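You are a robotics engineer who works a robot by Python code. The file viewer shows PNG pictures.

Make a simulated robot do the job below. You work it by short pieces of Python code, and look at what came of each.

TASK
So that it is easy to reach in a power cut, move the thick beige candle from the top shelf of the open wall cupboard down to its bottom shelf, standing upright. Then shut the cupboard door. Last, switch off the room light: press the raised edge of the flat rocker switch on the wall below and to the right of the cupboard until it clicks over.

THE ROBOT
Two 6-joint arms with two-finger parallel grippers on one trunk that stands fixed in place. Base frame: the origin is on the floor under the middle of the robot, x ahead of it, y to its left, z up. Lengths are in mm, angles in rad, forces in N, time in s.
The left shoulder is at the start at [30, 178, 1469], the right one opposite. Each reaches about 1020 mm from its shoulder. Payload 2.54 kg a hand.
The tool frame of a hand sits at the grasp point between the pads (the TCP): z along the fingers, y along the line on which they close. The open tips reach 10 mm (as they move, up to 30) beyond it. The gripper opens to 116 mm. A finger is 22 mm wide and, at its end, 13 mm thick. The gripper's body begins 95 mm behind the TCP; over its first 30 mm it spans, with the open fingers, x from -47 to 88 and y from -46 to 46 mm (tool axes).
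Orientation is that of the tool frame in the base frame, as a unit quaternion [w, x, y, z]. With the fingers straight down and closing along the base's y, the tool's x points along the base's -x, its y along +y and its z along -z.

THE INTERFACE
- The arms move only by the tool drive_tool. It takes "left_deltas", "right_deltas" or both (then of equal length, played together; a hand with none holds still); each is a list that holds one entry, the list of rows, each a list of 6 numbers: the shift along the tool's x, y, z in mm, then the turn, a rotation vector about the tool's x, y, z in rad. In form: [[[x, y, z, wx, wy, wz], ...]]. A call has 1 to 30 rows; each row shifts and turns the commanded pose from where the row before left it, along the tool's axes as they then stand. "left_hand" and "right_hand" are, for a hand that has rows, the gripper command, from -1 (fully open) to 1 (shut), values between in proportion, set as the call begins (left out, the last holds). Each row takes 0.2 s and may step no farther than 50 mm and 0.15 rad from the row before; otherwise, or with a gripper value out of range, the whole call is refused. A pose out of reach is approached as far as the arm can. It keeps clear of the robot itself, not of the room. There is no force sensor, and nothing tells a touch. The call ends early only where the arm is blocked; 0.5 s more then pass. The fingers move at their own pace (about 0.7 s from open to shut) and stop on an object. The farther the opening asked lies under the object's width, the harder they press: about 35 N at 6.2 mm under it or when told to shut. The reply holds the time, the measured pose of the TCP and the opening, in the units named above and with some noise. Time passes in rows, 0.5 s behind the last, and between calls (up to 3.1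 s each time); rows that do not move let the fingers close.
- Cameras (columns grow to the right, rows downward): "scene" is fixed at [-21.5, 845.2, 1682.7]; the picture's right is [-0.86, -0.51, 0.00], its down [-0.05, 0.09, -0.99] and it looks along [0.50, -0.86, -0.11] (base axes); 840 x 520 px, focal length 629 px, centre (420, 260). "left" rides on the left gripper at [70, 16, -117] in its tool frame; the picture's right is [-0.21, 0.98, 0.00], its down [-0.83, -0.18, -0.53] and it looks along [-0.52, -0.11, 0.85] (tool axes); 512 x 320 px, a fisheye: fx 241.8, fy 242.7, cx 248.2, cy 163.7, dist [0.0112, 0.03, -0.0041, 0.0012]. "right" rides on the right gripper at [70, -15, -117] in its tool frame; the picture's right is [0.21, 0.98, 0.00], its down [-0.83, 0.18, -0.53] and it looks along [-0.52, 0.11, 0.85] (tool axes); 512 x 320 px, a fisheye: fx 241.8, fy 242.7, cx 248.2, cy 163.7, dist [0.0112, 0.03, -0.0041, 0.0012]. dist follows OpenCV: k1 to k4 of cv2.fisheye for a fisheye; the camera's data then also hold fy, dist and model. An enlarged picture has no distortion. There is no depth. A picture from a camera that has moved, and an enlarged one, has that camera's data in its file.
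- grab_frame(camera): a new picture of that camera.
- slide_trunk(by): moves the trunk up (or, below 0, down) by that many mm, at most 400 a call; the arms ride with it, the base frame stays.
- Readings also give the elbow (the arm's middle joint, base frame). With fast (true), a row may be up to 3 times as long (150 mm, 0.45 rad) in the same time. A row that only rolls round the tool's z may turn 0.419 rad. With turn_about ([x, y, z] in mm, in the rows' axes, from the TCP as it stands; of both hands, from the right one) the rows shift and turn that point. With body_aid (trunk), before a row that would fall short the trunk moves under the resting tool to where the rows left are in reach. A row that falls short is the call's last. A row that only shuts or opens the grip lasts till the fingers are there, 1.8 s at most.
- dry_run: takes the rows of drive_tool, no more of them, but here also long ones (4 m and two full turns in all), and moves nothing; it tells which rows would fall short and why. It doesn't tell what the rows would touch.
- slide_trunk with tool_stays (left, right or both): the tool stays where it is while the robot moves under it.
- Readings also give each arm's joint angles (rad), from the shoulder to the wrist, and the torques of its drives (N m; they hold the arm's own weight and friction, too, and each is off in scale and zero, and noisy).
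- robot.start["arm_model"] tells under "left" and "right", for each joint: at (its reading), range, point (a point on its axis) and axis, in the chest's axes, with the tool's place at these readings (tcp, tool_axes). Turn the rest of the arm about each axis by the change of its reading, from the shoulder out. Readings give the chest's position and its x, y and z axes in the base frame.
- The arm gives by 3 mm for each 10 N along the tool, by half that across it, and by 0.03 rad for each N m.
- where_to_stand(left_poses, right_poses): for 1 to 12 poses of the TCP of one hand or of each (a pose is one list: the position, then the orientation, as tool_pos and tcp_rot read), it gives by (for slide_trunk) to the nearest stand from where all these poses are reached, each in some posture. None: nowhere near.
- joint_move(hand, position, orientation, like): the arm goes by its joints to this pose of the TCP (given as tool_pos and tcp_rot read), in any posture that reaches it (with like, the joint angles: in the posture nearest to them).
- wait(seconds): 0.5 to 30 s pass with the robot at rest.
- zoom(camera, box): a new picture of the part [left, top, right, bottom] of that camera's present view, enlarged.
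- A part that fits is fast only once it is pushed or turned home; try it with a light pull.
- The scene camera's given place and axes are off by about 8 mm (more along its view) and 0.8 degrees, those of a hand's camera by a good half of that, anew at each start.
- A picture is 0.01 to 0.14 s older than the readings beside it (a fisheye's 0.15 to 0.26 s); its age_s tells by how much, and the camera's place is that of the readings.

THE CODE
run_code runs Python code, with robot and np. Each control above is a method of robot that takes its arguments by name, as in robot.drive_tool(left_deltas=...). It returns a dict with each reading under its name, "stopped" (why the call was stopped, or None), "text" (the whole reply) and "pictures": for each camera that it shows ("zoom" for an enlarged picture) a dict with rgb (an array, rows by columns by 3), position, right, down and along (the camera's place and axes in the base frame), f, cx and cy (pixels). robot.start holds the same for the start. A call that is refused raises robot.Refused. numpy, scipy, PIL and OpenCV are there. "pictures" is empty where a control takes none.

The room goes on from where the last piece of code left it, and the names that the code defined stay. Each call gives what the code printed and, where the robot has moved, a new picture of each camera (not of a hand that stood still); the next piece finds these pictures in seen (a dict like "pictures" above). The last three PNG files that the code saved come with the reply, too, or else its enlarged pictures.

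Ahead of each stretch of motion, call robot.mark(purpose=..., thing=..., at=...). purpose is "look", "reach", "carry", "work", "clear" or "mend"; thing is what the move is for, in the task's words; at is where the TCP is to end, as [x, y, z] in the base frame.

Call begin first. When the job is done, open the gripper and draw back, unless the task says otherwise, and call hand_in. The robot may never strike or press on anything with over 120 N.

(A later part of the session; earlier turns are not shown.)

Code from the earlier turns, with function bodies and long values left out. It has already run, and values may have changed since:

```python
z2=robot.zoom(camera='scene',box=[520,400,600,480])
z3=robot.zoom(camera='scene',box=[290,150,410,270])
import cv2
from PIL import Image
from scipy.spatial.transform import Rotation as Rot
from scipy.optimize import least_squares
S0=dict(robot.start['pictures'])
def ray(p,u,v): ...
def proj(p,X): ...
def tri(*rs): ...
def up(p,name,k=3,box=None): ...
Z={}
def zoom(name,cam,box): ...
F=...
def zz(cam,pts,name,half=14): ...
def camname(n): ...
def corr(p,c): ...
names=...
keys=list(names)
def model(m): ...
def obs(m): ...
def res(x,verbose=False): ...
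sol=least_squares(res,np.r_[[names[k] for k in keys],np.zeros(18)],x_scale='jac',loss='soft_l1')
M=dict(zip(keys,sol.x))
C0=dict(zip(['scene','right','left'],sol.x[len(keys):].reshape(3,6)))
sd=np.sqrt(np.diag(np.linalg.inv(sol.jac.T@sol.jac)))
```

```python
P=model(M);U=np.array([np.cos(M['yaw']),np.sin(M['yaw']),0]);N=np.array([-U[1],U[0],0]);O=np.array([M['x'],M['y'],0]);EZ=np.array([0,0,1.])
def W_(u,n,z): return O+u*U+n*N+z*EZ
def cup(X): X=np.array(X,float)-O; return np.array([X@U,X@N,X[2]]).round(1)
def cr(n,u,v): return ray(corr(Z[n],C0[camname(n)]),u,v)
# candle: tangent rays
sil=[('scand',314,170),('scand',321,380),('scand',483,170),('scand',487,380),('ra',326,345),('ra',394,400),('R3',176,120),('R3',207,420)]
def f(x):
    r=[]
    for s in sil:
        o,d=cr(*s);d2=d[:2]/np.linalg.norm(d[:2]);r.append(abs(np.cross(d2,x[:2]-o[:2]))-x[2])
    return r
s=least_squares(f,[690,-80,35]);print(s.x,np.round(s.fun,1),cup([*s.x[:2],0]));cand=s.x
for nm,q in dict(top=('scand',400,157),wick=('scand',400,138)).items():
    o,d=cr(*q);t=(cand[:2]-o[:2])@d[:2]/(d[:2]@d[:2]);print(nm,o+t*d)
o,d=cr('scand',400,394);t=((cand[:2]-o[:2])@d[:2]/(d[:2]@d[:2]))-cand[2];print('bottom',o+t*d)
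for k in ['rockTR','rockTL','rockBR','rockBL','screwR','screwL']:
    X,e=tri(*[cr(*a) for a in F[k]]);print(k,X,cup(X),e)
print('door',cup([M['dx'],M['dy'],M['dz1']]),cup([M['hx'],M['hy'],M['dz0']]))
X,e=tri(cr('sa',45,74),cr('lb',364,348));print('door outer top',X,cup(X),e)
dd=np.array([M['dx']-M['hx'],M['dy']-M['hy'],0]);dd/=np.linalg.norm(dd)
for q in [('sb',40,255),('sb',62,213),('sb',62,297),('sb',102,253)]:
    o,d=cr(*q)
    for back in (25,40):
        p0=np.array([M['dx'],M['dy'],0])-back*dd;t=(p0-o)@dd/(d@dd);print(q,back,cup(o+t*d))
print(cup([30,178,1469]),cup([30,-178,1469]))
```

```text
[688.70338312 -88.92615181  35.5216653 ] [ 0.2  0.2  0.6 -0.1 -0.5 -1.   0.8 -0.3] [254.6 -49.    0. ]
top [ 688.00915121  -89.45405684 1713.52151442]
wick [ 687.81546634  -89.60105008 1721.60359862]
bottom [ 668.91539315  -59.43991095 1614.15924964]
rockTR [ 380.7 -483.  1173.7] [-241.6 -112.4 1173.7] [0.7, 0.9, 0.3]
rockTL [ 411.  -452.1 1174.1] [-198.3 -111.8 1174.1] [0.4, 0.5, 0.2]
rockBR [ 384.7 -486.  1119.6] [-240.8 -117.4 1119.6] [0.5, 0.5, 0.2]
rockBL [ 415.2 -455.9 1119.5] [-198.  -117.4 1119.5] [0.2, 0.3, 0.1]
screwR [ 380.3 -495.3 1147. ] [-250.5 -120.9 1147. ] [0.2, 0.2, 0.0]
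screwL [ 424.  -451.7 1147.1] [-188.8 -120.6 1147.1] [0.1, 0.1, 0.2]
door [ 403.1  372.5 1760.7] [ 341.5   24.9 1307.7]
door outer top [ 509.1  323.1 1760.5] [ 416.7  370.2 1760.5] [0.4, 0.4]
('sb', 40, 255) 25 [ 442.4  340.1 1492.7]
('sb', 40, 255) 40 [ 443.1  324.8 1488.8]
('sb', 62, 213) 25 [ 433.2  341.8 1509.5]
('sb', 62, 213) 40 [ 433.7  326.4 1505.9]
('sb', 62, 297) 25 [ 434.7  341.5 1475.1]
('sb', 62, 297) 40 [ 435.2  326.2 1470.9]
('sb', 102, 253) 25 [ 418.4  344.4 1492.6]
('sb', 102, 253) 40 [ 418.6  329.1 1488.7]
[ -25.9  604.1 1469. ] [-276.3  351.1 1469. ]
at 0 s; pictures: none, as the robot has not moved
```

```python
def q2R(q): return Rot.from_quat([q[1],q[2],q[3],q[0]]).as_matrix()
def R2q(R): q=Rot.from_matrix(R).as_quat();return [q[3],q[0],q[1],q[2]]
def rv(a): return Rot.from_rotvec(a).as_matrix()
def ori(head,pitch=0,roll=0):
    # heading in the cupboard's plane (deg, 270 = into the wall), pitch down, roll 0 = camera up
    h=np.radians(head);p=np.radians(pitch);d=np.cos(h)*U+np.sin(h)*N
    z=np.cos(p)*d-np.sin(p)*EZ;x=np.sin(p)*d+np.cos(p)*EZ
    return np.c_[x,np.cross(z,x),z]@rv([0,0,np.radians(roll)])
TZ=[1469.]
def ik(hand,p,R):
    sh=np.array([29.5,178 if hand=='left' else -178.3,TZ[0]]);w=p-245*R[:,2]-sh
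    a=np.arctan2(w[1],w[0]);r=np.hypot(w[0],w[1])-100;d=np.hypot(r,w[2]);L1,L2=353.7,326.3
    g=np.arctan2(r,w[2]);q2=g-np.arccos(np.clip((L1**2+d*d-L2**2)/(2*L1*d),-1,1));q4=g+np.arccos(np.clip((L2**2+d*d-L1**2)/(2*L2*d),-1,1))
    B=rv([0,0,a]).T@R@np.array([[0,0,-1],[0,1,0],[1,0,0.]]).T
    B=rv([0,0,a]).T@R@np.array([[0,0,1],[0,1,0],[-1,0,0.]]).T
    e=Rot.from_matrix(B).as_euler('XYX')
    return np.round([a,q2,q4,*e,d],2)
def rows_from(p0,R0,poses):
    rows=[];p,R=p0,R0
    for pp,RR in poses:
        rows.append([*(R.T@(pp-p)),*Rot.from_matrix(R.T@RR).as_rotvec()]);p,R=pp,RR
    return np.array(rows)
def lim(rows): return len(rows),np.linalg.norm(rows[:,:3],axis=1).max().round(1),np.linalg.norm(rows[:,3:],axis=1).max().round(3)
def ease(n,a=.25,b=.25):
    t=(np.arange(n)+.5)/n;v=np.minimum(1,np.minimum(t/max(a,1e-6),(1-t)/max(b,1e-6)));v=np.sin(v*np.pi/2);return np.cumsum(v)/v.sum()
def bez(pts,s):
    pts=[np.array(p,float) for p in pts]
    while len(pts)>1: pts=[(1-s)*a+s*b for a,b in zip(pts,pts[1:])]
    return pts[0]
def slerp(A,B,s): return A@rv(s*Rot.from_matrix(A.T@B).as_rotvec())
st=robot.start
CMD={h:(np.array(st[h+'_tool_pos']),q2R(st[h+'_tcp_rot'])) for h in('left','right')}
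for h in CMD: print(h,ik(h,*CMD[h]))
Rg=ori(278);cz=1668.
Cc=np.array([*cand[:2],cz]);pre=Cc-125*Rg[:,2]
p0,R0=CMD['right']
poses=[(bez([p0,W_(40,170,1740),pre-70*Rg[:,2],pre],s),slerp(R0,Rg,s)) for s in ease(24,.15,.2)]
rows=rows_from(p0,R0,poses);print(lim(rows))
for p,R in poses: print(cup(p),cup(p-245*R[:,2]),cup(p+R@[88,0,-110]),ik('right',p,R))
print(robot.dry_run(right_deltas=[rows.tolist()])['text'])
for X in [Cc,W_(235,-55,1372),W_(200,-55,1372),W_(235,80,1385)]: print(ik('right',X,Rg))
print(robot.where_to_stand(right_poses=[[*X,*R2q(Rg)] for X in [Cc,W_(225,-55,1372),W_(205,80,1385)]])['text'])
```

```text
left [ 5.3000e-01  1.0000e-01  8.3000e-01 -0.0000e+00  1.5700e+00  5.3000e-01
  6.3442e+02]
right [-1.1000e-01 -1.0000e-01  6.9000e-01 -0.0000e+00  1.5700e+00 -1.1000e-01
  6.2791e+02]
(24, np.float64(25.0), np.float64(0.128))
[-101.9  140.3 1825.1] [ -97.2  142.2 2070. ] [-163.5  201.9 1935.8] [-8.0000e-02 -1.0000e-01  7.0000e-01 -2.0000e-02  1.5800e+00 -1.0000e-01
  6.2616e+02]
[ -89.   142.7 1817.5] [ -72.2  151.4 2061.8] [-148.3  203.9 1929.7] [ 1.0000e-02 -1.0000e-01  7.4000e-01 -7.0000e-02  1.6000e+00 -7.0000e-02
  6.2128e+02]
[ -69.9  145.8 1806.7] [ -36.3  165.4 2048.5] [-125.6  206.6 1920.9] [ 1.2000e-01 -9.0000e-02  8.0000e-01 -1.5000e-01  1.6300e+00 -3.0000e-02
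  6.1438e+02]
[ -48.1  148.5 1794.7] [   3.   181.8 2031.9] [ -99.6  209.4 1910.8] [ 2.4000e-01 -6.0000e-02  8.7000e-01 -2.3000e-01  1.6800e+00 -2.0000e-02
  6.0705e+02]
[ -26.1  150.4 1783. ] [  40.9  198.7 2013.7] [ -73.3  211.8 1900.7] [ 3.3000e-01 -3.0000e-02  9.4000e-01 -3.0000e-01  1.7300e+00 -2.0000e-02
  6.0031e+02]
[  -4.1  151.6 1771.7] [  76.7  215.9 1993.9] [ -46.9  214.  1890.5] [ 4.1000e-01  0.0000e+00  1.0200e+00 -3.8000e-01  1.7900e+00 -5.0000e-02
  5.9421e+02]
[  17.8  152.1 1760.7] [ 110.3  233.1 1972.7] [ -20.6  215.9 1880.3] [ 4.8000e-01  4.0000e-02  1.0900e+00 -4.6000e-01  1.8400e+00 -9.0000e-02
  5.8872e+02]
[  39.5  151.9 1750.2] [ 141.1  250.  1950.4] [   5.3  217.4 1870.1] [ 5.400e-01  9.000e-02  1.160e+00 -5.400e-01  1.880e+00 -1.500e-01
  5.837e+02]
[  60.8  150.9 1740.2] [ 169.1  266.4 1927.2] [  30.6  218.6 1860. ] [ 5.9000e-01  1.3000e-01  1.2400e+00 -6.2000e-01  1.9200e+00 -2.3000e-01
  5.7896e+02]
[  81.5  149.2 1730.6] [ 193.8  281.9 1903.3] [  55.2  219.4 1849.9] [ 6.3000e-01  1.7000e-01  1.3000e+00 -7.1000e-01  1.9500e+00 -3.2000e-01
  5.7426e+02]
[ 101.5  146.9 1721.6] [ 215.1  296.4 1879. ] [  78.8  219.9 1839.9] [ 6.7000e-01  2.1000e-01  1.3700e+00 -8.0000e-01  1.9700e+00 -4.2000e-01
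  5.6933e+02]
[ 120.8  143.8 1713.2] [ 232.8  309.6 1854.6] [ 101.2  219.9 1830.1] [ 7.0000e-01  2.5000e-01  1.4400e+00 -8.9000e-01  1.9800e+00 -5.2000e-01
  5.6388e+02]
[ 139.   140.1 1705.3] [ 246.9  321.1 1830.4] [ 122.3  219.4 1820.6] [ 7.200e-01  2.800e-01  1.500e+00 -9.800e-01  1.980e+00 -6.400e-01
  5.576e+02]
[ 156.2  135.7 1698.1] [ 257.2  330.8 1806.7] [ 141.8  218.4 1811.3] [ 7.4000e-01  3.1000e-01  1.5700e+00 -1.0700e+00  1.9600e+00 -7.5000e-01
  5.5025e+02]
[ 172.1  130.7 1691.6] [ 263.7  338.4 1783.8] [ 159.6  216.8 1802.4] [ 7.6000e-01  3.3000e-01  1.6300e+00 -1.1600e+00  1.9300e+00 -8.6000e-01
  5.4157e+02]
[ 186.7  125.  1685.8] [ 266.4  343.8 1762. ] [ 175.4  214.6 1793.9] [ 7.7000e-01  3.4000e-01  1.6900e+00 -1.2400e+00  1.8900e+00 -9.7000e-01
  5.3136e+02]
[ 199.7  118.6 1680.7] [ 265.3  346.7 1741.6] [ 189.2  211.7 1785.9] [ 7.7000e-01  3.5000e-01  1.7500e+00 -1.3100e+00  1.8300e+00 -1.0800e+00
  5.1949e+02]
[ 211.   111.6 1676.5] [ 260.7  347.  1722.9] [ 200.8  208.2 1778.6] [ 7.7000e-01  3.5000e-01  1.8100e+00 -1.3800e+00  1.7700e+00 -1.1900e+00
  5.0587e+02]
[ 220.5  104.  1673. ] [ 252.5  344.7 1706.1] [ 210.   203.8 1771.9] [ 7.7000e-01  3.4000e-01  1.8700e+00 -1.4300e+00  1.6900e+00 -1.2800e+00
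  4.9051e+02]
[ 228.    95.8 1670.5] [ 241.   339.6 1691.7] [ 216.6  198.7 1766. ] [ 7.6000e-01  3.2000e-01  1.9200e+00 -1.4800e+00  1.6000e+00 -1.3800e+00
  4.7358e+02]
[ 233.1   87.8 1668.9] [ 227.7  332.5 1680.5] [ 220.4  193.3 1761.4] [ 7.4000e-01  3.0000e-01  1.9700e+00 -1.5200e+00  1.5100e+00 -1.4600e+00
  4.5681e+02]
[ 235.8   81.  1668.2] [ 215.2  325.1 1673.2] [ 221.8  188.4 1758.3] [ 7.3000e-01  2.8000e-01  2.0000e+00 -1.5500e+00  1.4300e+00 -1.5200e+00
  4.4264e+02]
[ 236.9   76.4 1668. ] [ 206.3  319.5 1669.2] [ 222.   185.  1756.5] [ 7.1000e-01  2.6000e-01  2.0200e+00 -1.5700e+00  1.3800e+00 -1.5600e+00
  4.3323e+02]
[ 237.2   74.8 1668. ] [ 203.1  317.4 1668. ] [ 221.8  183.8 1756. ] [ 7.1000e-01  2.5000e-01  2.0300e+00 -1.5700e+00  1.3600e+00 -1.5700e+00
  4.2994e+02]
every row is in reach
[ 4.7000e-01  3.6000e-01  1.9900e+00 -1.5700e+00  1.1200e+00 -1.5700e+00
  4.6628e+02]
[  0.45   0.95   2.77  -1.57   1.1   -1.57 416.45]
[  0.43   0.91   2.86  -1.57   1.08  -1.57 384.46]
[  0.72   0.88   2.81  -1.57   1.37  -1.57 387.83]
by: 0.0
at 0 s; pictures: scene
```

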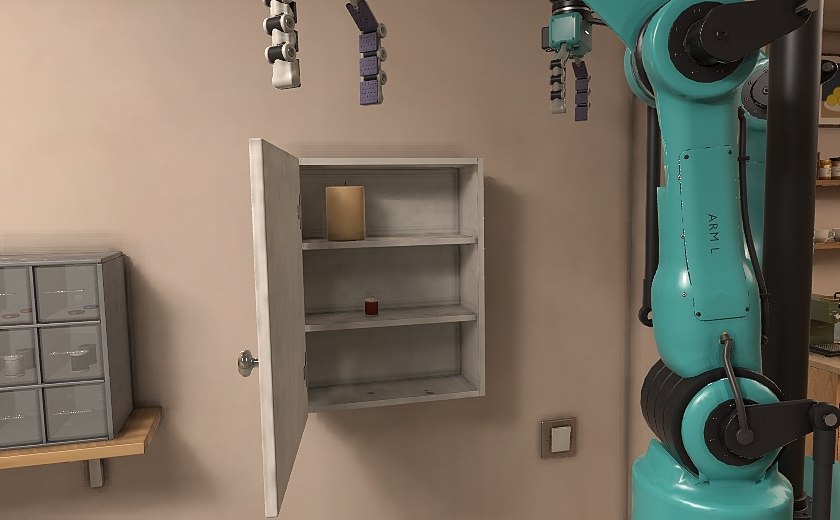

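```python
np.set_printoptions(suppress=True,linewidth=170)
def ikx(hand,p,R):
    sh=np.array([29.5,178 if hand=='left' else -178.3,TZ[0]]);w=p-245*R[:,2]-sh
    a=np.arctan2(w[1],w[0]);r=np.hypot(w[0],w[1])-100;d=np.hypot(r,w[2]);L1,L2=353.7,326.3
    g=np.arctan2(r,w[2]);q2=g-np.arccos(np.clip((L1**2+d*d-L2**2)/(2*L1*d),-1,1));q4=g+np.arccos(np.clip((L2**2+d*d-L1**2)/(2*L2*d),-1,1))
    B=rv([0,0,a]).T@R@np.array([[0,0,1],[0,1,0],[-1,0,0.]]).T
    return np.array([a,q2,q4,*Rot.from_matrix(B).as_euler('XYX')])
def fk(hand,q):
    sh=np.array([29.5,178 if hand=='left' else -178.3,TZ[0]]);A=rv([0,0,q[0]])
    w=sh+A@[353.7*np.sin(q[1])+326.3*np.sin(q[2])+100,0,353.7*np.cos(q[1])+326.3*np.cos(q[2])]
    R=A@Rot.from_euler('XYX',q[3:]).as_matrix()@np.array([[0,0,1],[0,1,0],[-1,0,0.]])
    return w+245*R[:,2],R
qa=ikx('right',*CMD['right']);qb=ikx('right',pre,Rg)
poses=[]
for s in ease(24,.15,.25):
    p,R=fk('right',qa+(qb-qa)*s);poses.append((p,R))
    print(cup(p),cup(p-245*R[:,2]),cup(p+R@[88,0,-110]),cup(p+R@[0,70,15]),cup(p+R@[0,-70,15]))
rows=rows_from(p0,R0,poses);print(lim(rows))
print(robot.dry_run(right_deltas=[rows.tolist()])['text'])
o,d=ray(S0['right'],940/3,388/3);o2,d2=ray(S0['left'],665/3,345/3);X,e=tri((o,d),(o2,d2));print('board tip',X,e)
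```

```text
[-104.4  134.1 1825. ] [-101.2  136.8 2070. ] [-167.   195.7 1935.2] [ -56.5  184.9 1808.8] [-152.6   83.1 1811.2]
[ -98.   119.7 1817.3] [ -87.3  131.  2061.8] [-161.2  180.7 1927.4] [ -54.3  173.  1797.8] [-143.1   65.  1806.7]
[ -87.8   99.5 1806.2] [ -66.8  124.  2049. ] [-151.5  159.5 1916.6] [ -50.5  155.7 1782.1] [-127.5   40.2 1800.5]
[ -74.7   78.1 1794. ] [ -43.6  118.3 2033.7] [-138.7  136.8 1905. ] [ -45.4  136.6 1765.1] [-107.8   14.6 1793.7]
[ -60.2   58.3 1782.3] [ -20.2  114.8 2017.4] [-124.   115.6 1894.1] [ -39.4  118.  1748.8] [ -85.9   -8.4 1787.1]
[ -44.3   40.3 1771.1] [   2.9  113.5 2000.1] [-107.4   96.3 1883.9] [ -32.3  100.  1733.5] [ -62.1  -28.4 1780.6]
[ -27.3   24.3 1760.3] [  25.6  114.4 1982. ] [ -89.1   79.2 1874.4] [ -24.3   82.8 1719.3] [ -36.7  -45.3 1774.3]
[  -9.2   10.4 1750.1] [  47.6  117.4 1963.1] [ -69.2   64.6 1865.5] [ -15.3   66.6 1706.2] [ -10.1  -58.9 1767.9]
[   9.8   -1.2 1740.5] [  68.9  122.6 1943.5] [ -47.9   52.7 1857.2] [  -5.2   51.6 1694.5] [  17.5  -69.2 1761.6]
[  29.4  -10.4 1731.4] [  89.1  129.7 1923.2] [ -25.4   43.7 1849.3] [   5.8   38.  1684.2] [  45.7  -76.  1755.1]
[  49.5  -17.2 1722.9] [ 108.1  138.8 1902.5] [  -1.9   37.9 1841.9] [  17.8   25.9 1675.4] [  74.1  -79.4 1748.4]
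[  69.9  -21.3 1715. ] [ 125.8  149.7 1881.3] [  22.1   35.4 1834.8] [  30.6   15.7 1668. ] [ 102.3  -79.3 1741.6]
[  90.3  -22.9 1707.7] [ 142.   162.1 1859.8] [  46.5   36.3 1827.8] [  44.2    7.6 1662.1] [ 130.1  -76.  1734.6]
[ 110.6  -21.8 1701. ] [ 156.5  176.1 1837.9] [  70.9   40.7 1820.9] [  58.5    1.6 1657.8] [ 157.   -69.4 1727.4]
[ 130.4  -18.  1694.9] [ 169.2  191.4 1815.9] [  94.9   48.5 1813.9] [  73.3   -1.9 1654.9] [ 182.8  -59.8 1720.1]
[ 149.6  -11.6 1689.4] [ 180.1  207.9 1793.9] [ 118.1   59.7 1806.7] [  88.3   -2.7 1653.5] [ 207.2  -47.3 1712.5]
[ 167.9   -2.6 1684.5] [ 189.   225.4 1771.8] [ 140.3   74.3 1799.3] [ 103.5   -0.8 1653.4] [ 229.8  -32.2 1704.9]
[ 185.1    9.  1680.1] [ 195.9  243.6 1749.8] [ 161.    91.9 1791.4] [ 118.5    4.  1654.5] [ 250.5  -14.7 1697.1]
[ 200.9   22.9 1676.3] [ 200.7  262.3 1728.2] [ 179.8  112.3 1783.1] [ 133.    11.7 1656.7] [ 268.9    4.8 1689.4]
[ 214.3   37.9 1673.2] [ 203.3  280.1 1708.3] [ 195.6  133.6 1774.8] [ 145.9   21.6 1659.7] [ 284.    24.5 1682.3]
[ 224.6   52.3 1670.8] [ 204.1  295.5 1691.4] [ 207.6  153.5 1767.3] [ 156.4   32.1 1662.8] [ 295.3   42.6 1676.3]
[ 231.7   64.2 1669.2] [ 203.9  307.4 1678.6] [ 215.7  169.6 1761.3] [ 163.9   41.5 1665.5] [ 302.9   57.1 1671.7]
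[ 235.8   72.1 1668.3] [ 203.3  314.9 1670.7] [ 220.4  180.1 1757.4] [ 168.4   47.9 1667.4] [ 307.2   66.5 1668.9]
[ 237.2   74.8 1668. ] [ 203.1  317.4 1668. ] [ 221.8  183.8 1756. ] [ 169.9   50.2 1668. ] [ 308.6   69.7 1668. ]
(24, np.float64(27.8), np.float64(0.137))
every row is in reach
board tip [623.1 184.3 896.3] [9.7, 9.7]
at 0 s; pictures: scene
```

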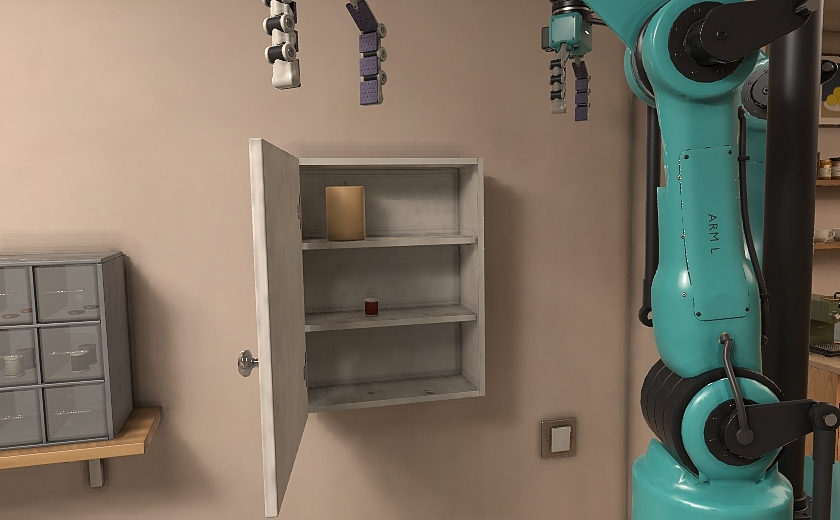

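```python
pre=Cc-115*Rg[:,2];qb=ikx('right',pre,Rg)
poses=[]
for s in ease(24,.15,.25):
    _,R=fk('right',qa+(qb-qa)*s);p=bez([p0,W_(0,150,1750),pre-75*Rg[:,2]-30*U,pre],s);poses.append((p,R))
    print(cup(p),cup(p-245*R[:,2]),cup(p+R@[88,0,-110]),cup(p+R@[0,-80,20]),ikx('right',p,R).round(2))
rows=rows_from(p0,R0,poses);print(lim(rows))
print(robot.dry_run(right_deltas=[rows.tolist()])['text'])
```

```text
[-103.1  139.7 1825.3] [-100.   142.4 2070.3] [-165.7  201.3 1935.5] [-158.2   81.3 1806.7] [-0.09 -0.1   0.7  -0.02  1.57 -0.11]
[ -93.2  140.6 1818.4] [ -82.6  152.  2062.9] [-156.4  201.7 1928.5] [-144.8   78.  1803.5] [-0.02 -0.11  0.73 -0.06  1.57 -0.11]
[ -78.1  141.6 1808.3] [ -57.4  166.4 2051.2] [-141.8  201.8 1918.5] [-123.9   73.6 1799. ] [ 0.08 -0.12  0.78 -0.13  1.57 -0.11]
[ -60.1  142.4 1797. ] [ -29.3  183.  2036.6] [-124.2  201.4 1907.7] [ -98.4   69.4 1793.8] [ 0.18 -0.13  0.84 -0.21  1.58 -0.12]
[ -41.3  142.8 1785.7] [  -1.8  199.7 2020.7] [-105.2  200.6 1897.2] [ -71.3   66.1 1788.5] [ 0.28 -0.12  0.91 -0.29  1.6  -0.14]
[ -21.8  142.8 1774.6] [  24.9  216.5 2003.6] [ -85.1  199.3 1887.1] [ -42.9   63.5 1783.1] [ 0.36 -0.11  0.97 -0.36  1.62 -0.18]
[  -1.8  142.4 1763.8] [  50.5  233.  1985.3] [ -63.9  197.9 1877.4] [ -13.5   61.9 1777.3] [ 0.43 -0.1   1.04 -0.44  1.65 -0.23]
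[  18.5  141.5 1753.2] [  74.7  249.  1966. ] [ -41.8  196.2 1868.1] [  16.5   61.  1771.4] [ 0.5  -0.08  1.11 -0.51  1.67 -0.29]
[  39.   140.1 1743. ] [  97.4  264.4 1945.8] [ -19.1  194.6 1859.2] [  46.8   61.  1765. ] [ 0.55 -0.05  1.18 -0.58  1.69 -0.36]
[  59.4  138.1 1733.1] [ 118.5  278.8 1924.8] [   4.1  192.9 1850.6] [  76.9   61.6 1758.3] [ 0.6  -0.02  1.25 -0.66  1.7  -0.44]
[  79.6  135.6 1723.8] [ 137.6  292.  1903.2] [  27.6  191.3 1842.2] [ 106.6   62.7 1751.3] [ 0.64  0.01  1.32 -0.74  1.72 -0.53]
[  99.5  132.6 1714.9] [ 154.8  303.9 1881. ] [  51.1  189.8 1834.2] [ 135.5   64.3 1743.9] [ 0.67  0.04  1.39 -0.82  1.72 -0.62]
[ 118.8  128.9 1706.6] [ 169.9  314.2 1858.4] [  74.3  188.5 1826.2] [ 163.3   66.  1736.1] [ 0.7   0.07  1.46 -0.89  1.72 -0.72]
[ 137.4  124.5 1699. ] [ 182.8  322.7 1835.7] [  97.   187.4 1818.4] [ 189.6   67.7 1728.1] [ 0.72  0.1   1.53 -0.97  1.71 -0.83]
[ 155.1  119.5 1692. ] [ 193.5  329.2 1812.8] [ 118.9  186.4 1810.6] [ 214.2   69.2 1719.9] [ 0.73  0.13  1.59 -1.05  1.69 -0.93]
[ 171.7  113.8 1685.8] [ 201.9  333.4 1790.1] [ 139.6  185.4 1802.8] [ 236.9   70.3 1711.5] [ 0.74  0.15  1.66 -1.13  1.66 -1.04]
[ 187.1  107.3 1680.5] [ 208.   335.4 1767.6] [ 158.9  184.4 1795. ] [ 257.4   70.7 1703.2] [ 0.75  0.18  1.72 -1.21  1.63 -1.14]
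[ 201.1  100.1 1676. ] [ 211.7  334.8 1745.5] [ 176.5  183.2 1787.1] [ 275.6   70.2 1695. ] [ 0.75  0.2   1.79 -1.28  1.58 -1.24]
[ 213.4   92.2 1672.5] [ 213.1  331.7 1724.2] [ 192.   181.7 1779.2] [ 291.    68.6 1687.2] [ 0.74  0.22  1.85 -1.36  1.53 -1.33]
[ 223.3   84.1 1670.1] [ 212.3  326.3 1705. ] [ 204.4  179.8 1771.7] [ 303.1   66.  1680.3] [ 0.73  0.23  1.91 -1.43  1.48 -1.42]
[ 230.6   76.5 1668.7] [ 210.1  319.8 1689.2] [ 213.4  177.7 1765.2] [ 311.6   62.7 1674.9] [ 0.72  0.24  1.96 -1.49  1.42 -1.49]
[ 235.2   70.4 1668.2] [ 207.4  313.6 1677.5] [ 219.2  175.8 1760.2] [ 316.9   59.5 1671. ] [ 0.7   0.25  1.99 -1.53  1.38 -1.53]
[ 237.8   66.3 1668. ] [ 205.3  309.1 1670.4] [ 222.3  174.4 1757.1] [ 319.7   57.1 1668.7] [ 0.69  0.26  2.02 -1.56  1.35 -1.56]
[ 238.5   64.9 1668. ] [ 204.5  307.5 1668. ] [ 223.2  173.8 1756. ] [ 320.6   56.2 1668. ] [ 0.69  0.26  2.02 -1.57  1.34 -1.57]
(24, np.float64(22.9), np.float64(0.136))
every row is in reach
at 0 s; pictures: scene
```

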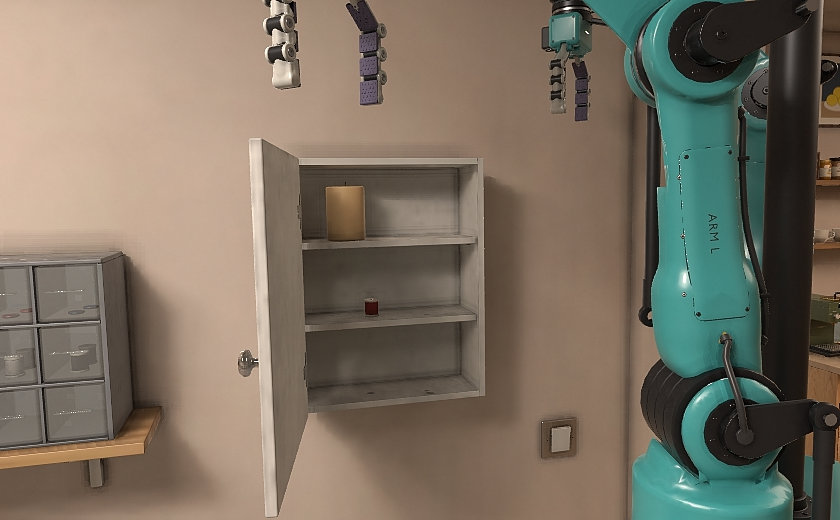

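```python
LAST={}
def go(right=None,left=None,rh=None,lh=None,**kw):
    a={}
    for h,ps,g in(('right',right,rh),('left',left,lh)):
        if ps is None: continue
        r=rows_from(*CMD[h],ps);a[h+'_deltas']=[r.tolist()]
        if g is not None: a[h+'_hand']=g
    out=robot.drive_tool(**a,**kw);LAST.update(out)
    print(out['text']);print('stopped',out['stopped'])
    for h,ps in(('right',right),('left',left)):
        if ps is None: continue
        CMD[h]=ps[-1];p=np.array(out[h+'_tool_pos']);R=q2R(out[h+'_tcp_rot'])
        print(h,'cup',cup(p),'cmd',cup(CMD[h][0]),'rot err',Rot.from_matrix(CMD[h][1].T@R).as_rotvec().round(3))
    return out
robot.mark(purpose='reach',thing='thick beige candle',at=pre.tolist())
o1=go(right=poses,rh=-0.69)
```

```text
t: 6.2
left_tool_pos: [351.4, 366.4, 1795.5]
left_tcp_rot: [-0.001, 0.0, 1.0, -0.001]
left_width: 116.1
left_joint angles: [0.532, 0.084, 0.0, 0.827, 0.0, 1.571, -0.532]
left_joint torques: [0.22, -10.47, 0.15, -8.71, -0.05, -0.09, 0.11]
left_elbow: [55.2, 193.6, 1821.4]
right_tool_pos: [595.2, -19.3, 1670.1]
right_tcp_rot: [0.227, 0.669, -0.225, 0.67]
right_width: 97.8
right_joint angles: [-0.695, 0.237, 0.0, 2.018, -1.574, 1.347, -1.571]
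right_joint torques: [-0.58, -16.27, -0.87, -12.22, -1.72, -0.05, -0.24]
right_elbow: [95.4, -128.1, 1811.9]
right joints allow a turn about the tool's z of: [4.538, -1.396]
trunk travel left (down, up): [-517.0, 23.0]
chest position: [2.7, 0.7, 1466.9]
chest axes: [[1.0, 0.0, -0.0019], [0.0, 1.0, -0.0011], [0.0019, 0.0011, 1.0]]
stopped None
right cup [ 237.1   66.3 1670.1] cmd [ 238.5   64.9 1668. ] rot err [-0.     0.002 -0.002]
at 6 s; pictures: scene, right
```

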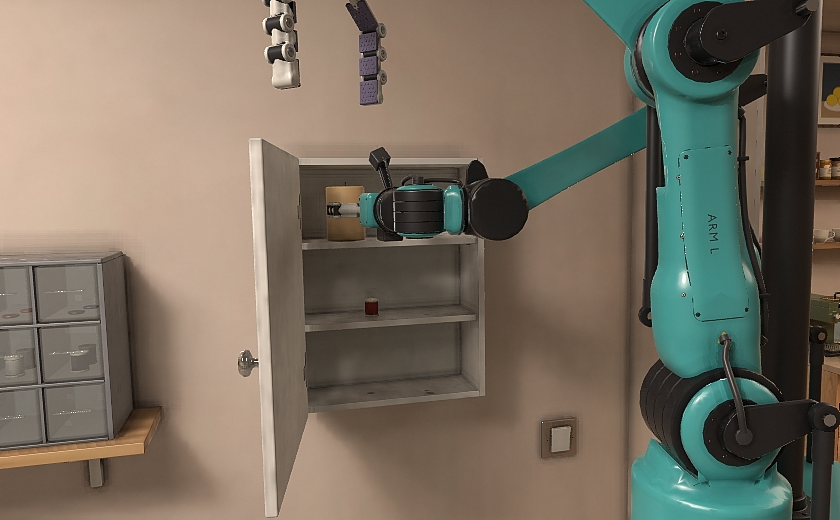

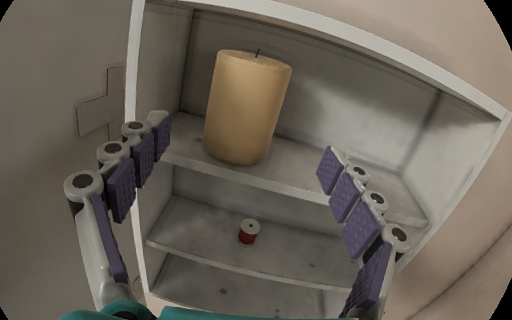

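```python
def overlay(p,name,k=3,candle=None,extra=(),m=None):
    m=m or M;P=model(m);im=cv2.resize(p['rgb'],None,fx=k,fy=k,interpolation=cv2.INTER_CUBIC)
    def line(A,B,c=(0,255,0)):
        q=np.array([(proj(p,A+(B-A)*s))*k for s in np.linspace(0,1,25)]);cv2.polylines(im,[q.round().astype(np.int32)],False,c,1,cv2.LINE_AA)
    W,H,t=m['W'],m['H'],m['t']
    for z,n in((0,0),(t,0),(m['s1'],-m['rec']),(m['s2'],-m['rec']),(H-t,0),(H,0)): line(P(t,n,z),P(W-t,n,z))
    for u in(0,t,W-t,W): line(P(u,0,0),P(u,0,H))
    for z in(t,m['s1'],m['s2']): line(P(t,-m['D']+m['bk'],z),P(W-t,-m['D']+m['bk'],z),(0,200,255))
    if candle is not None:
        for z in(candle[2],candle[2]+100):
            q=np.array([proj(p,[candle[0]+35.5*np.cos(a),candle[1]+35.5*np.sin(a),z])*k for a in np.linspace(0,6.3,50)]);cv2.polylines(im,[q.round().astype(np.int32)],False,(255,0,0),1,cv2.LINE_AA)
    for X in extra: cv2.circle(im,tuple((proj(p,X)*k).round().astype(int).tolist()),4,(255,255,0),1)
    Image.fromarray(im).save(name)
S1=dict(seen);T1=(np.array(o1['right_tool_pos']),q2R(o1['right_tcp_rot']))
zoom('r1a','right',[130,10,350,200]);zoom('r1b','right',[130,170,400,320]);zoom('r1c','right',[320,60,512,260]);zoom('s1a','scene',[300,140,440,260])
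overlay(S1['right'],'ov.png',candle=[*cand[:2],1612.5],extra=[T1[0]+T1[1]@[a,b,z] for a in(-11,11) for b in(-49,49) for z in(18,)])
Image.fromarray(np.hstack([Z[k]['rgb'] for k in('r1a','r1b','r1c')])).save('m.png')
Image.fromarray(Z['s1a']['rgb']).save('s.png')
```

```text
at 6 s; pictures: ov.png, m.png, s.png
```

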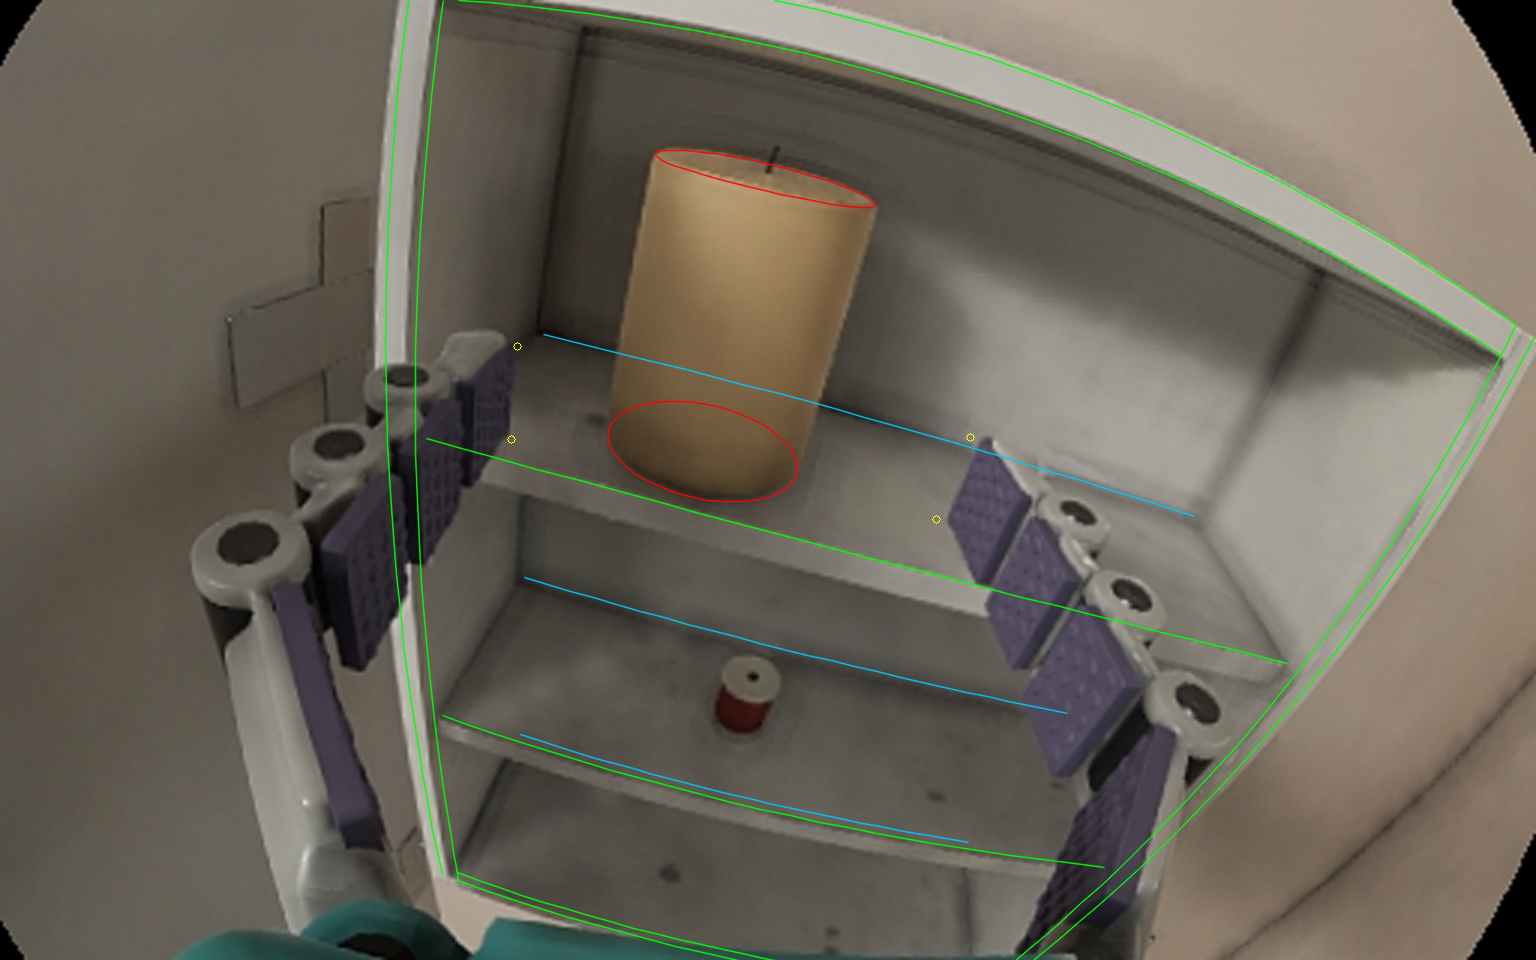

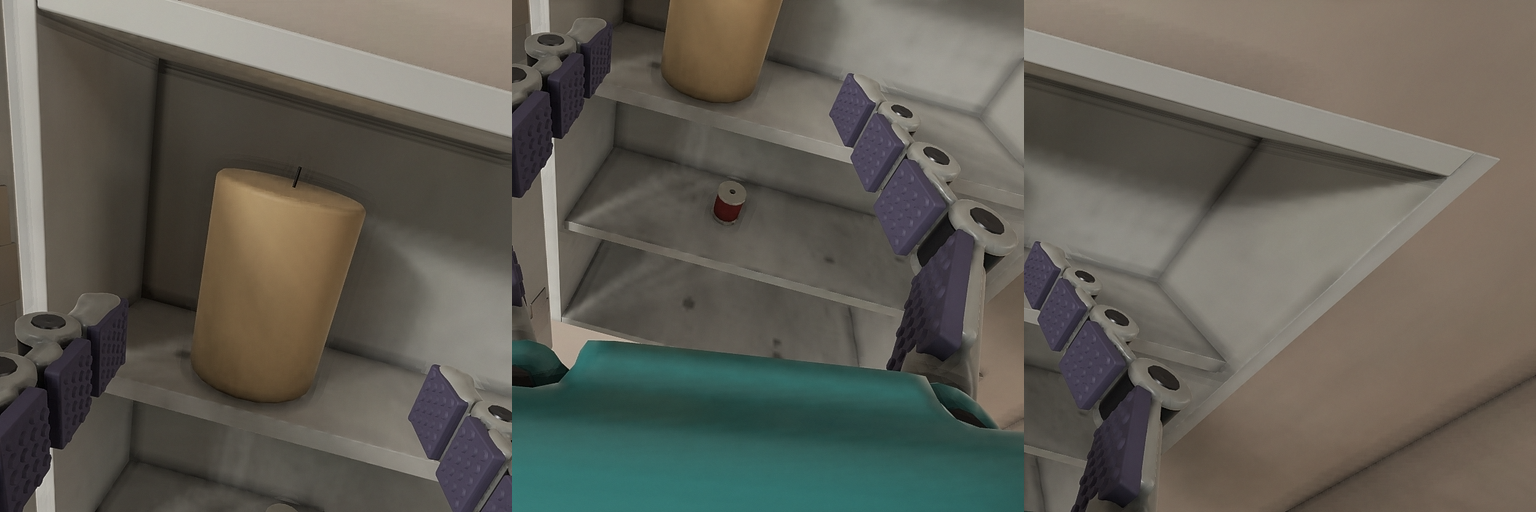

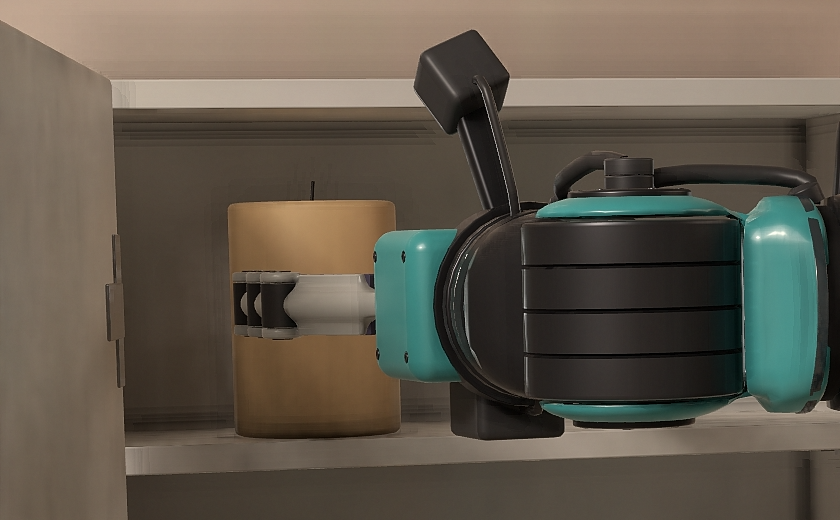

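```python
def line(h,p1,R1=None,n=8,a=.3,b=.4,via=()):
    p,R=CMD[h];R1=R if R1 is None else R1
    return [(bez([p,*via,p1],s),slerp(R,R1,s)) for s in ease(n,a,b)]
G=Cc-3*Rg[:,2]+2.5*U-1*N-1*EZ
robot.mark(purpose='reach',thing='thick beige candle',at=G.tolist())
o2=go(right=line('right',G,n=8))
o3=go(right=[CMD['right']],rh=1)
```

```text
t: 8.3
left_tool_pos: [351.7, 366.6, 1795.4]
left_tcp_rot: [-0.001, 0.0, 1.0, -0.001]
left_width: 116.1
left_joint angles: [0.534, 0.082, 0.0, 0.827, 0.0, 1.571, -0.534]
left_joint torques: [-0.18, -10.59, -0.16, -8.76, -0.14, -0.06, 0.14]
left_elbow: [55.2, 193.6, 1821.4]
right_tool_pos: [686.9, -86.4, 1669.0]
right_tcp_rot: [0.228, 0.669, -0.226, 0.67]
right_width: 97.8
right_joint angles: [-0.482, 0.34, 0.0, 1.983, -1.574, 1.134, -1.569]
right_joint torques: [-0.08, -18.02, -0.88, -12.53, -1.62, -0.12, -0.24]
right_elbow: [133.3, -123.5, 1801.3]
right joints allow a turn about the tool's z of: [4.538, -1.396]
trunk travel left (down, up): [-517.0, 23.0]
chest position: [3.0, 2.4, 1467.5]
chest axes: [[1.0, 0.0, -0.0024], [0.0, 1.0, -0.001], [0.0024, 0.001, 1.0]]
stopped None
right cup [ 255.   -45.9 1669. ] cmd [ 256.6  -47.  1667. ] rot err [-0.003  0.002 -0.002]
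t: 9.4
left_tool_pos: [351.9, 366.7, 1795.4]
left_tcp_rot: [-0.001, 0.0, 1.0, -0.001]
left_width: 116.1
left_joint angles: [0.532, 0.082, 0.0, 0.827, 0.0, 1.571, -0.532]
left_joint torques: [0.5, -11.0, -0.12, -8.9, -0.07, -0.03, 0.14]
left_elbow: [55.2, 193.6, 1821.4]
right_tool_pos: [687.2, -86.9, 1668.8]
right_tcp_rot: [0.229, 0.669, -0.225, 0.67]
right_width: 70.6
right_joint angles: [-0.48, 0.34, 0.0, 1.984, -1.576, 1.133, -1.571]
right_joint torques: [-0.29, -18.9, -0.85, -12.76, -2.12, -0.1, -0.22]
right_elbow: [134.6, -122.2, 1802.8]
right joints allow a turn about the tool's z of: [4.538, -1.396]
trunk travel left (down, up): [-517.0, 23.0]
chest position: [3.1, 2.4, 1467.4]
chest axes: [[1.0, 0.0, -0.0024], [0.0, 1.0, -0.001], [0.0024, 0.001, 1.0]]
stopped None
right cup [ 254.9  -46.5 1668.8] cmd [ 256.6  -47.  1667. ] rot err [-0.003  0.003 -0.005]
at 9 s; pictures: scene, right
```

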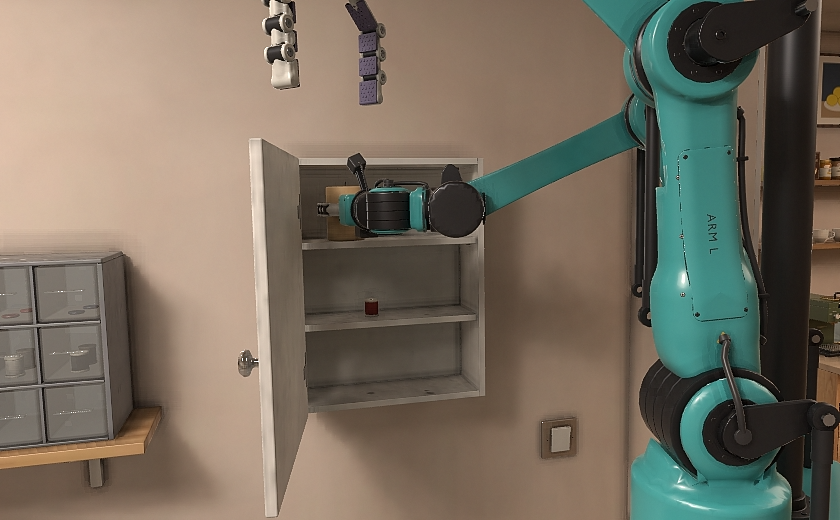

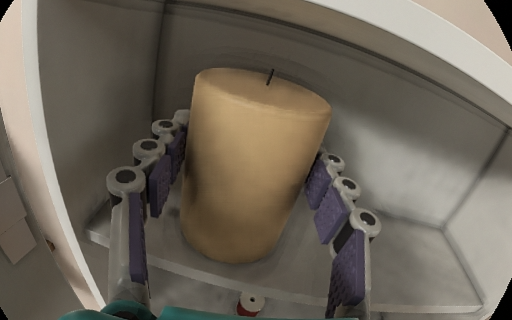

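```python
S3=dict(seen);T3=(np.array(o3['right_tool_pos']),q2R(o3['right_tcp_rot']))
out=W_(222,68,1681)
ps=[(G+dz*EZ-b*Rg[:,2],Rg) for dz,b in((3,0),(8,0),(12,2),(14,8))]
pA=ps[-1][0]
ps+=[(bez([pA,pA-50*Rg[:,2],out],s),Rg) for s in ease(8,.2,.45)]
print(lim(rows_from(*CMD['right'],ps)))
robot.mark(purpose='carry',thing='thick beige candle',at=out.tolist())
o4=go(right=ps)
```

```text
(12, np.float64(18.8), np.float64(0.0))
t: 12.3
left_tool_pos: [353.1, 366.3, 1794.9]
left_tcp_rot: [-0.001, 0.0, 1.0, -0.001]
left_width: 116.1
left_joint angles: [0.532, 0.084, 0.0, 0.827, 0.0, 1.571, -0.532]
left_joint torques: [0.48, -10.77, 0.28, -8.7, -0.09, -0.08, 0.07]
left_elbow: [55.2, 193.6, 1821.4]
right_tool_pos: [581.8, -29.0, 1683.3]
right_tcp_rot: [0.229, 0.669, -0.225, 0.67]
right_width: 70.6
right_joint angles: [-0.698, 0.176, 0.0, 1.988, -1.574, 1.349, -1.573]
right_joint torques: [-0.97, -15.39, -0.92, -13.0, -2.59, 0.04, -0.22]
right_elbow: [77.8, -138.4, 1819.2]
right joints allow a turn about the tool's z of: [4.538, -1.396]
trunk travel left (down, up): [-517.0, 23.0]
chest position: [2.8, 2.5, 1467.4]
chest axes: [[1.0, 0.0, -0.0023], [0.0, 1.0, -0.0011], [0.0023, 0.0011, 1.0]]
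stopped None
right cup [ 220.7   68.8 1683.3] cmd [ 222.   68. 1681.] rot err [-0.003  0.003 -0.005]
at 12 s; pictures: scene, right
```

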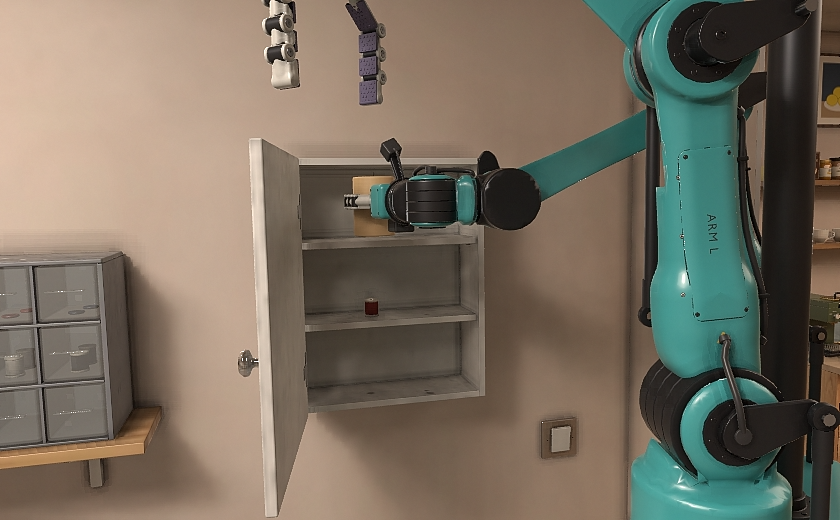

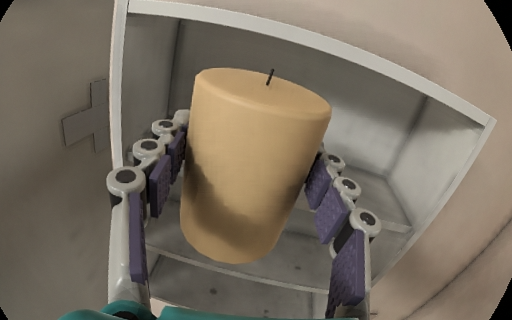

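```python
S4=dict(seen)
robot.mark(purpose='carry',thing='thick beige candle',at=(out-296*EZ).tolist())
o5=robot.slide_trunk(by=-296);print(o5['text'])
TZ[0]-=296
for h in CMD: CMD[h]=(CMD[h][0]-296*EZ,CMD[h][1])
print(cup(o5['right_tool_pos']),cup(o5['left_tool_pos']))
pr=robot.grab_frame(camera='right')['pictures']['right'];S5={'right':pr}
zoom('s5','scene',[290,290,490,430])
overlay(pr,'ov.png')
```

```text
t: 16.8
left_tool_pos: [352.1, 367.1, 1497.6]
left_tcp_rot: [-0.001, 0.0, 1.0, -0.001]
left_width: 116.1
left_joint angles: [0.532, 0.086, 0.0, 0.827, 0.0, 1.571, -0.532]
left_joint torques: [0.14, -11.12, 0.12, -8.77, -0.12, -0.03, 0.11]
left_elbow: [55.7, 193.9, 1529.7]
right_tool_pos: [581.5, -28.4, 1387.6]
right_tcp_rot: [0.229, 0.67, -0.225, 0.67]
right_width: 70.6
right_joint angles: [-0.696, 0.178, 0.0, 1.988, -1.574, 1.349, -1.573]
right_joint torques: [-1.01, -15.13, -0.89, -13.01, -2.56, 0.04, -0.24]
right_elbow: [79.7, -137.4, 1522.5]
trunk travel left (down, up): [-221.0, 319.0]
chest position: [2.0, 0.5, 1172.0]
chest axes: [[1.0, 0.0, -0.0023], [0.0, 1.0, -0.0011], [0.0023, 0.0011, 1.0]]
[ 220.9   69.5 1387.6] [ 336.1  511.9 1497.6]
at 17 s; pictures: scene, right, left, s5.png, ov.png
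```

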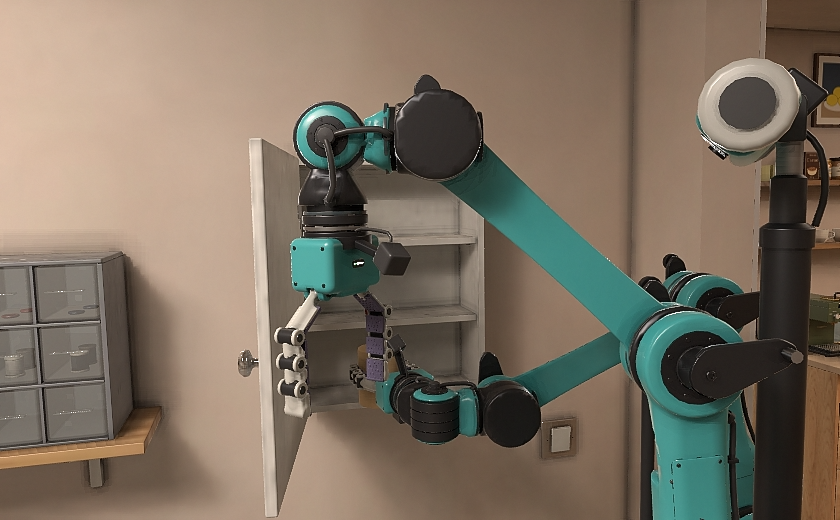

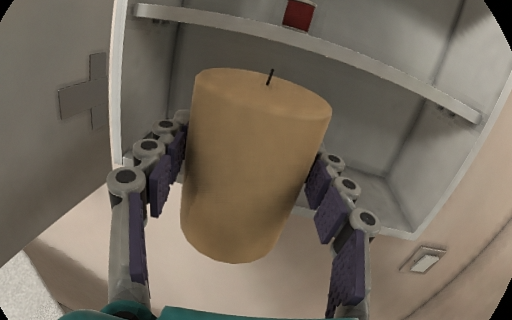

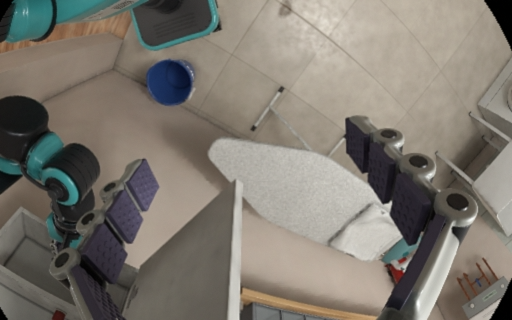

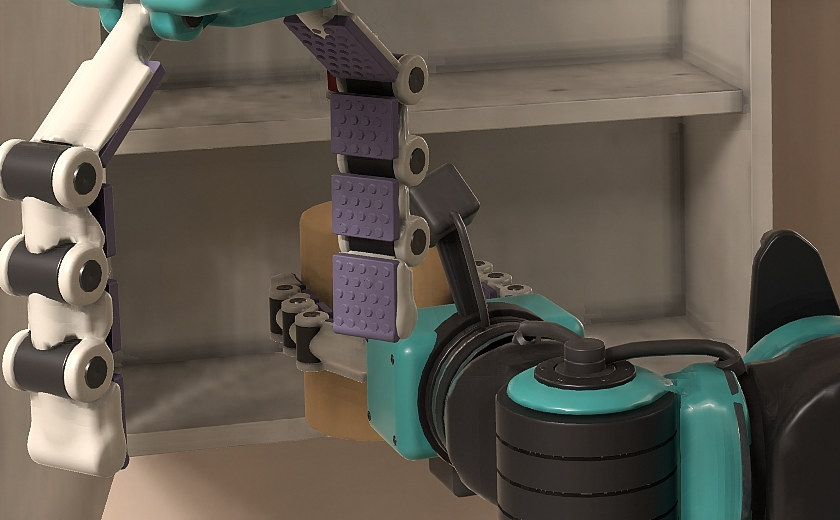

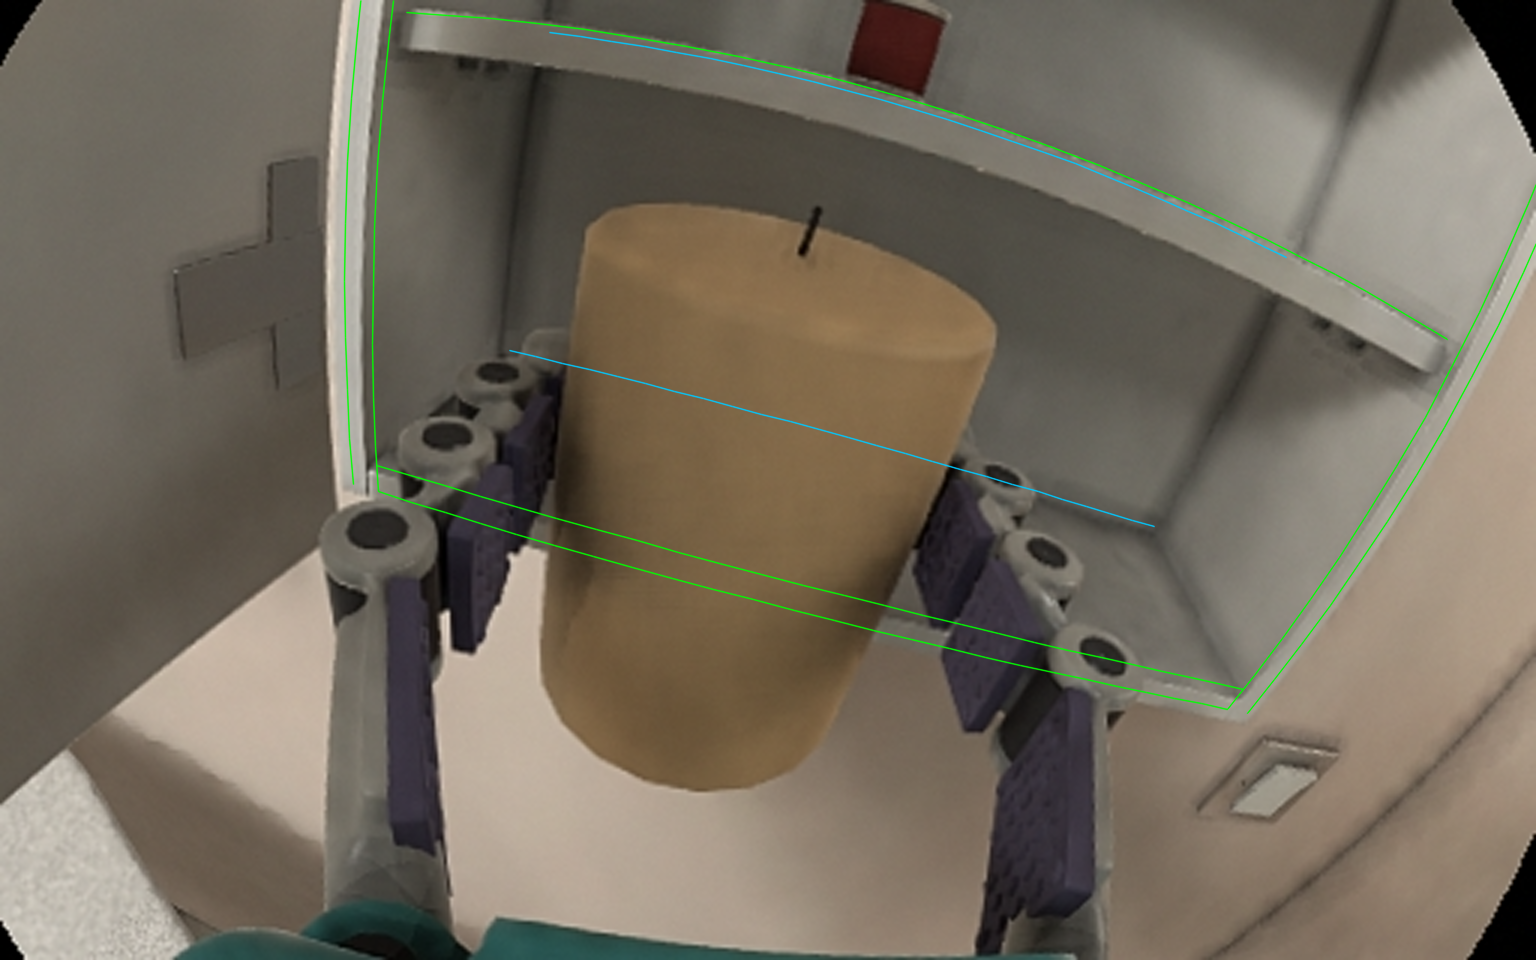

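```python
zoom('r5sw','right',[390,235,455,285]);T5=(np.array(o5['right_tool_pos']),q2R(o5['right_tcp_rot']))
pS=CMD['right'][0];pI=pS+121*Rg[:,2]
ps=[(bez([pS,pI-2*EZ],s),Rg) for s in ease(9,.3,.45)]
ps[-1]=(pI-4*EZ,Rg)
ps+=[(pI-dz*EZ,Rg) for dz in(8,12,14.5,16)]
print(lim(rows_from(*CMD['right'],ps)),cup(ps[-1][0]))
robot.mark(purpose='carry',thing='thick beige candle',at=ps[-1][0].tolist())
o6=go(right=ps)
pr=o6['pictures']['right'] if 'right' in o6['pictures'] else robot.grab_frame(camera='right')['pictures']['right']
pc=np.array(o6['right_tool_pos'])+3*Rg[:,2]
overlay(pr,'ov.png',candle=[*pc[:2],1315.5])
```

```text
(13, np.float64(18.4), np.float64(0.0)) [ 238.8  -51.8 1369. ]
t: 19.8
left_tool_pos: [352.2, 366.9, 1497.3]
left_tcp_rot: [-0.001, 0.0, 1.0, -0.001]
left_width: 116.1
left_joint angles: [0.532, 0.084, 0.0, 0.829, 0.0, 1.571, -0.532]
left_joint torques: [0.03, -10.86, 0.19, -9.02, -0.09, -0.01, 0.15]
left_elbow: [52.5, 191.5, 1523.7]
right_tool_pos: [677.6, -102.1, 1371.3]
right_tcp_rot: [0.229, 0.669, -0.225, 0.67]
right_width: 70.6
right_joint angles: [-0.461, 0.305, 0.0, 2.005, -1.576, 1.114, -1.571]
right_joint torques: [-0.77, -17.7, -0.93, -13.2, -2.28, -0.02, -0.26]
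right_elbow: [125.6, -130.7, 1509.9]
right joints allow a turn about the tool's z of: [4.538, -1.396]
trunk travel left (down, up): [-221.0, 319.0]
chest position: [2.4, 0.3, 1172.0]
chest axes: [[1.0, 0.0, -0.0026], [0.0, 1.0, -0.0009], [0.0026, 0.0009, 1.0]]
stopped None
right cup [ 237.4  -50.5 1371.3] cmd [ 238.8  -51.8 1369. ] rot err [-0.003  0.003 -0.005]
at 20 s; pictures: scene, right, r5sw.png, ov.png
```

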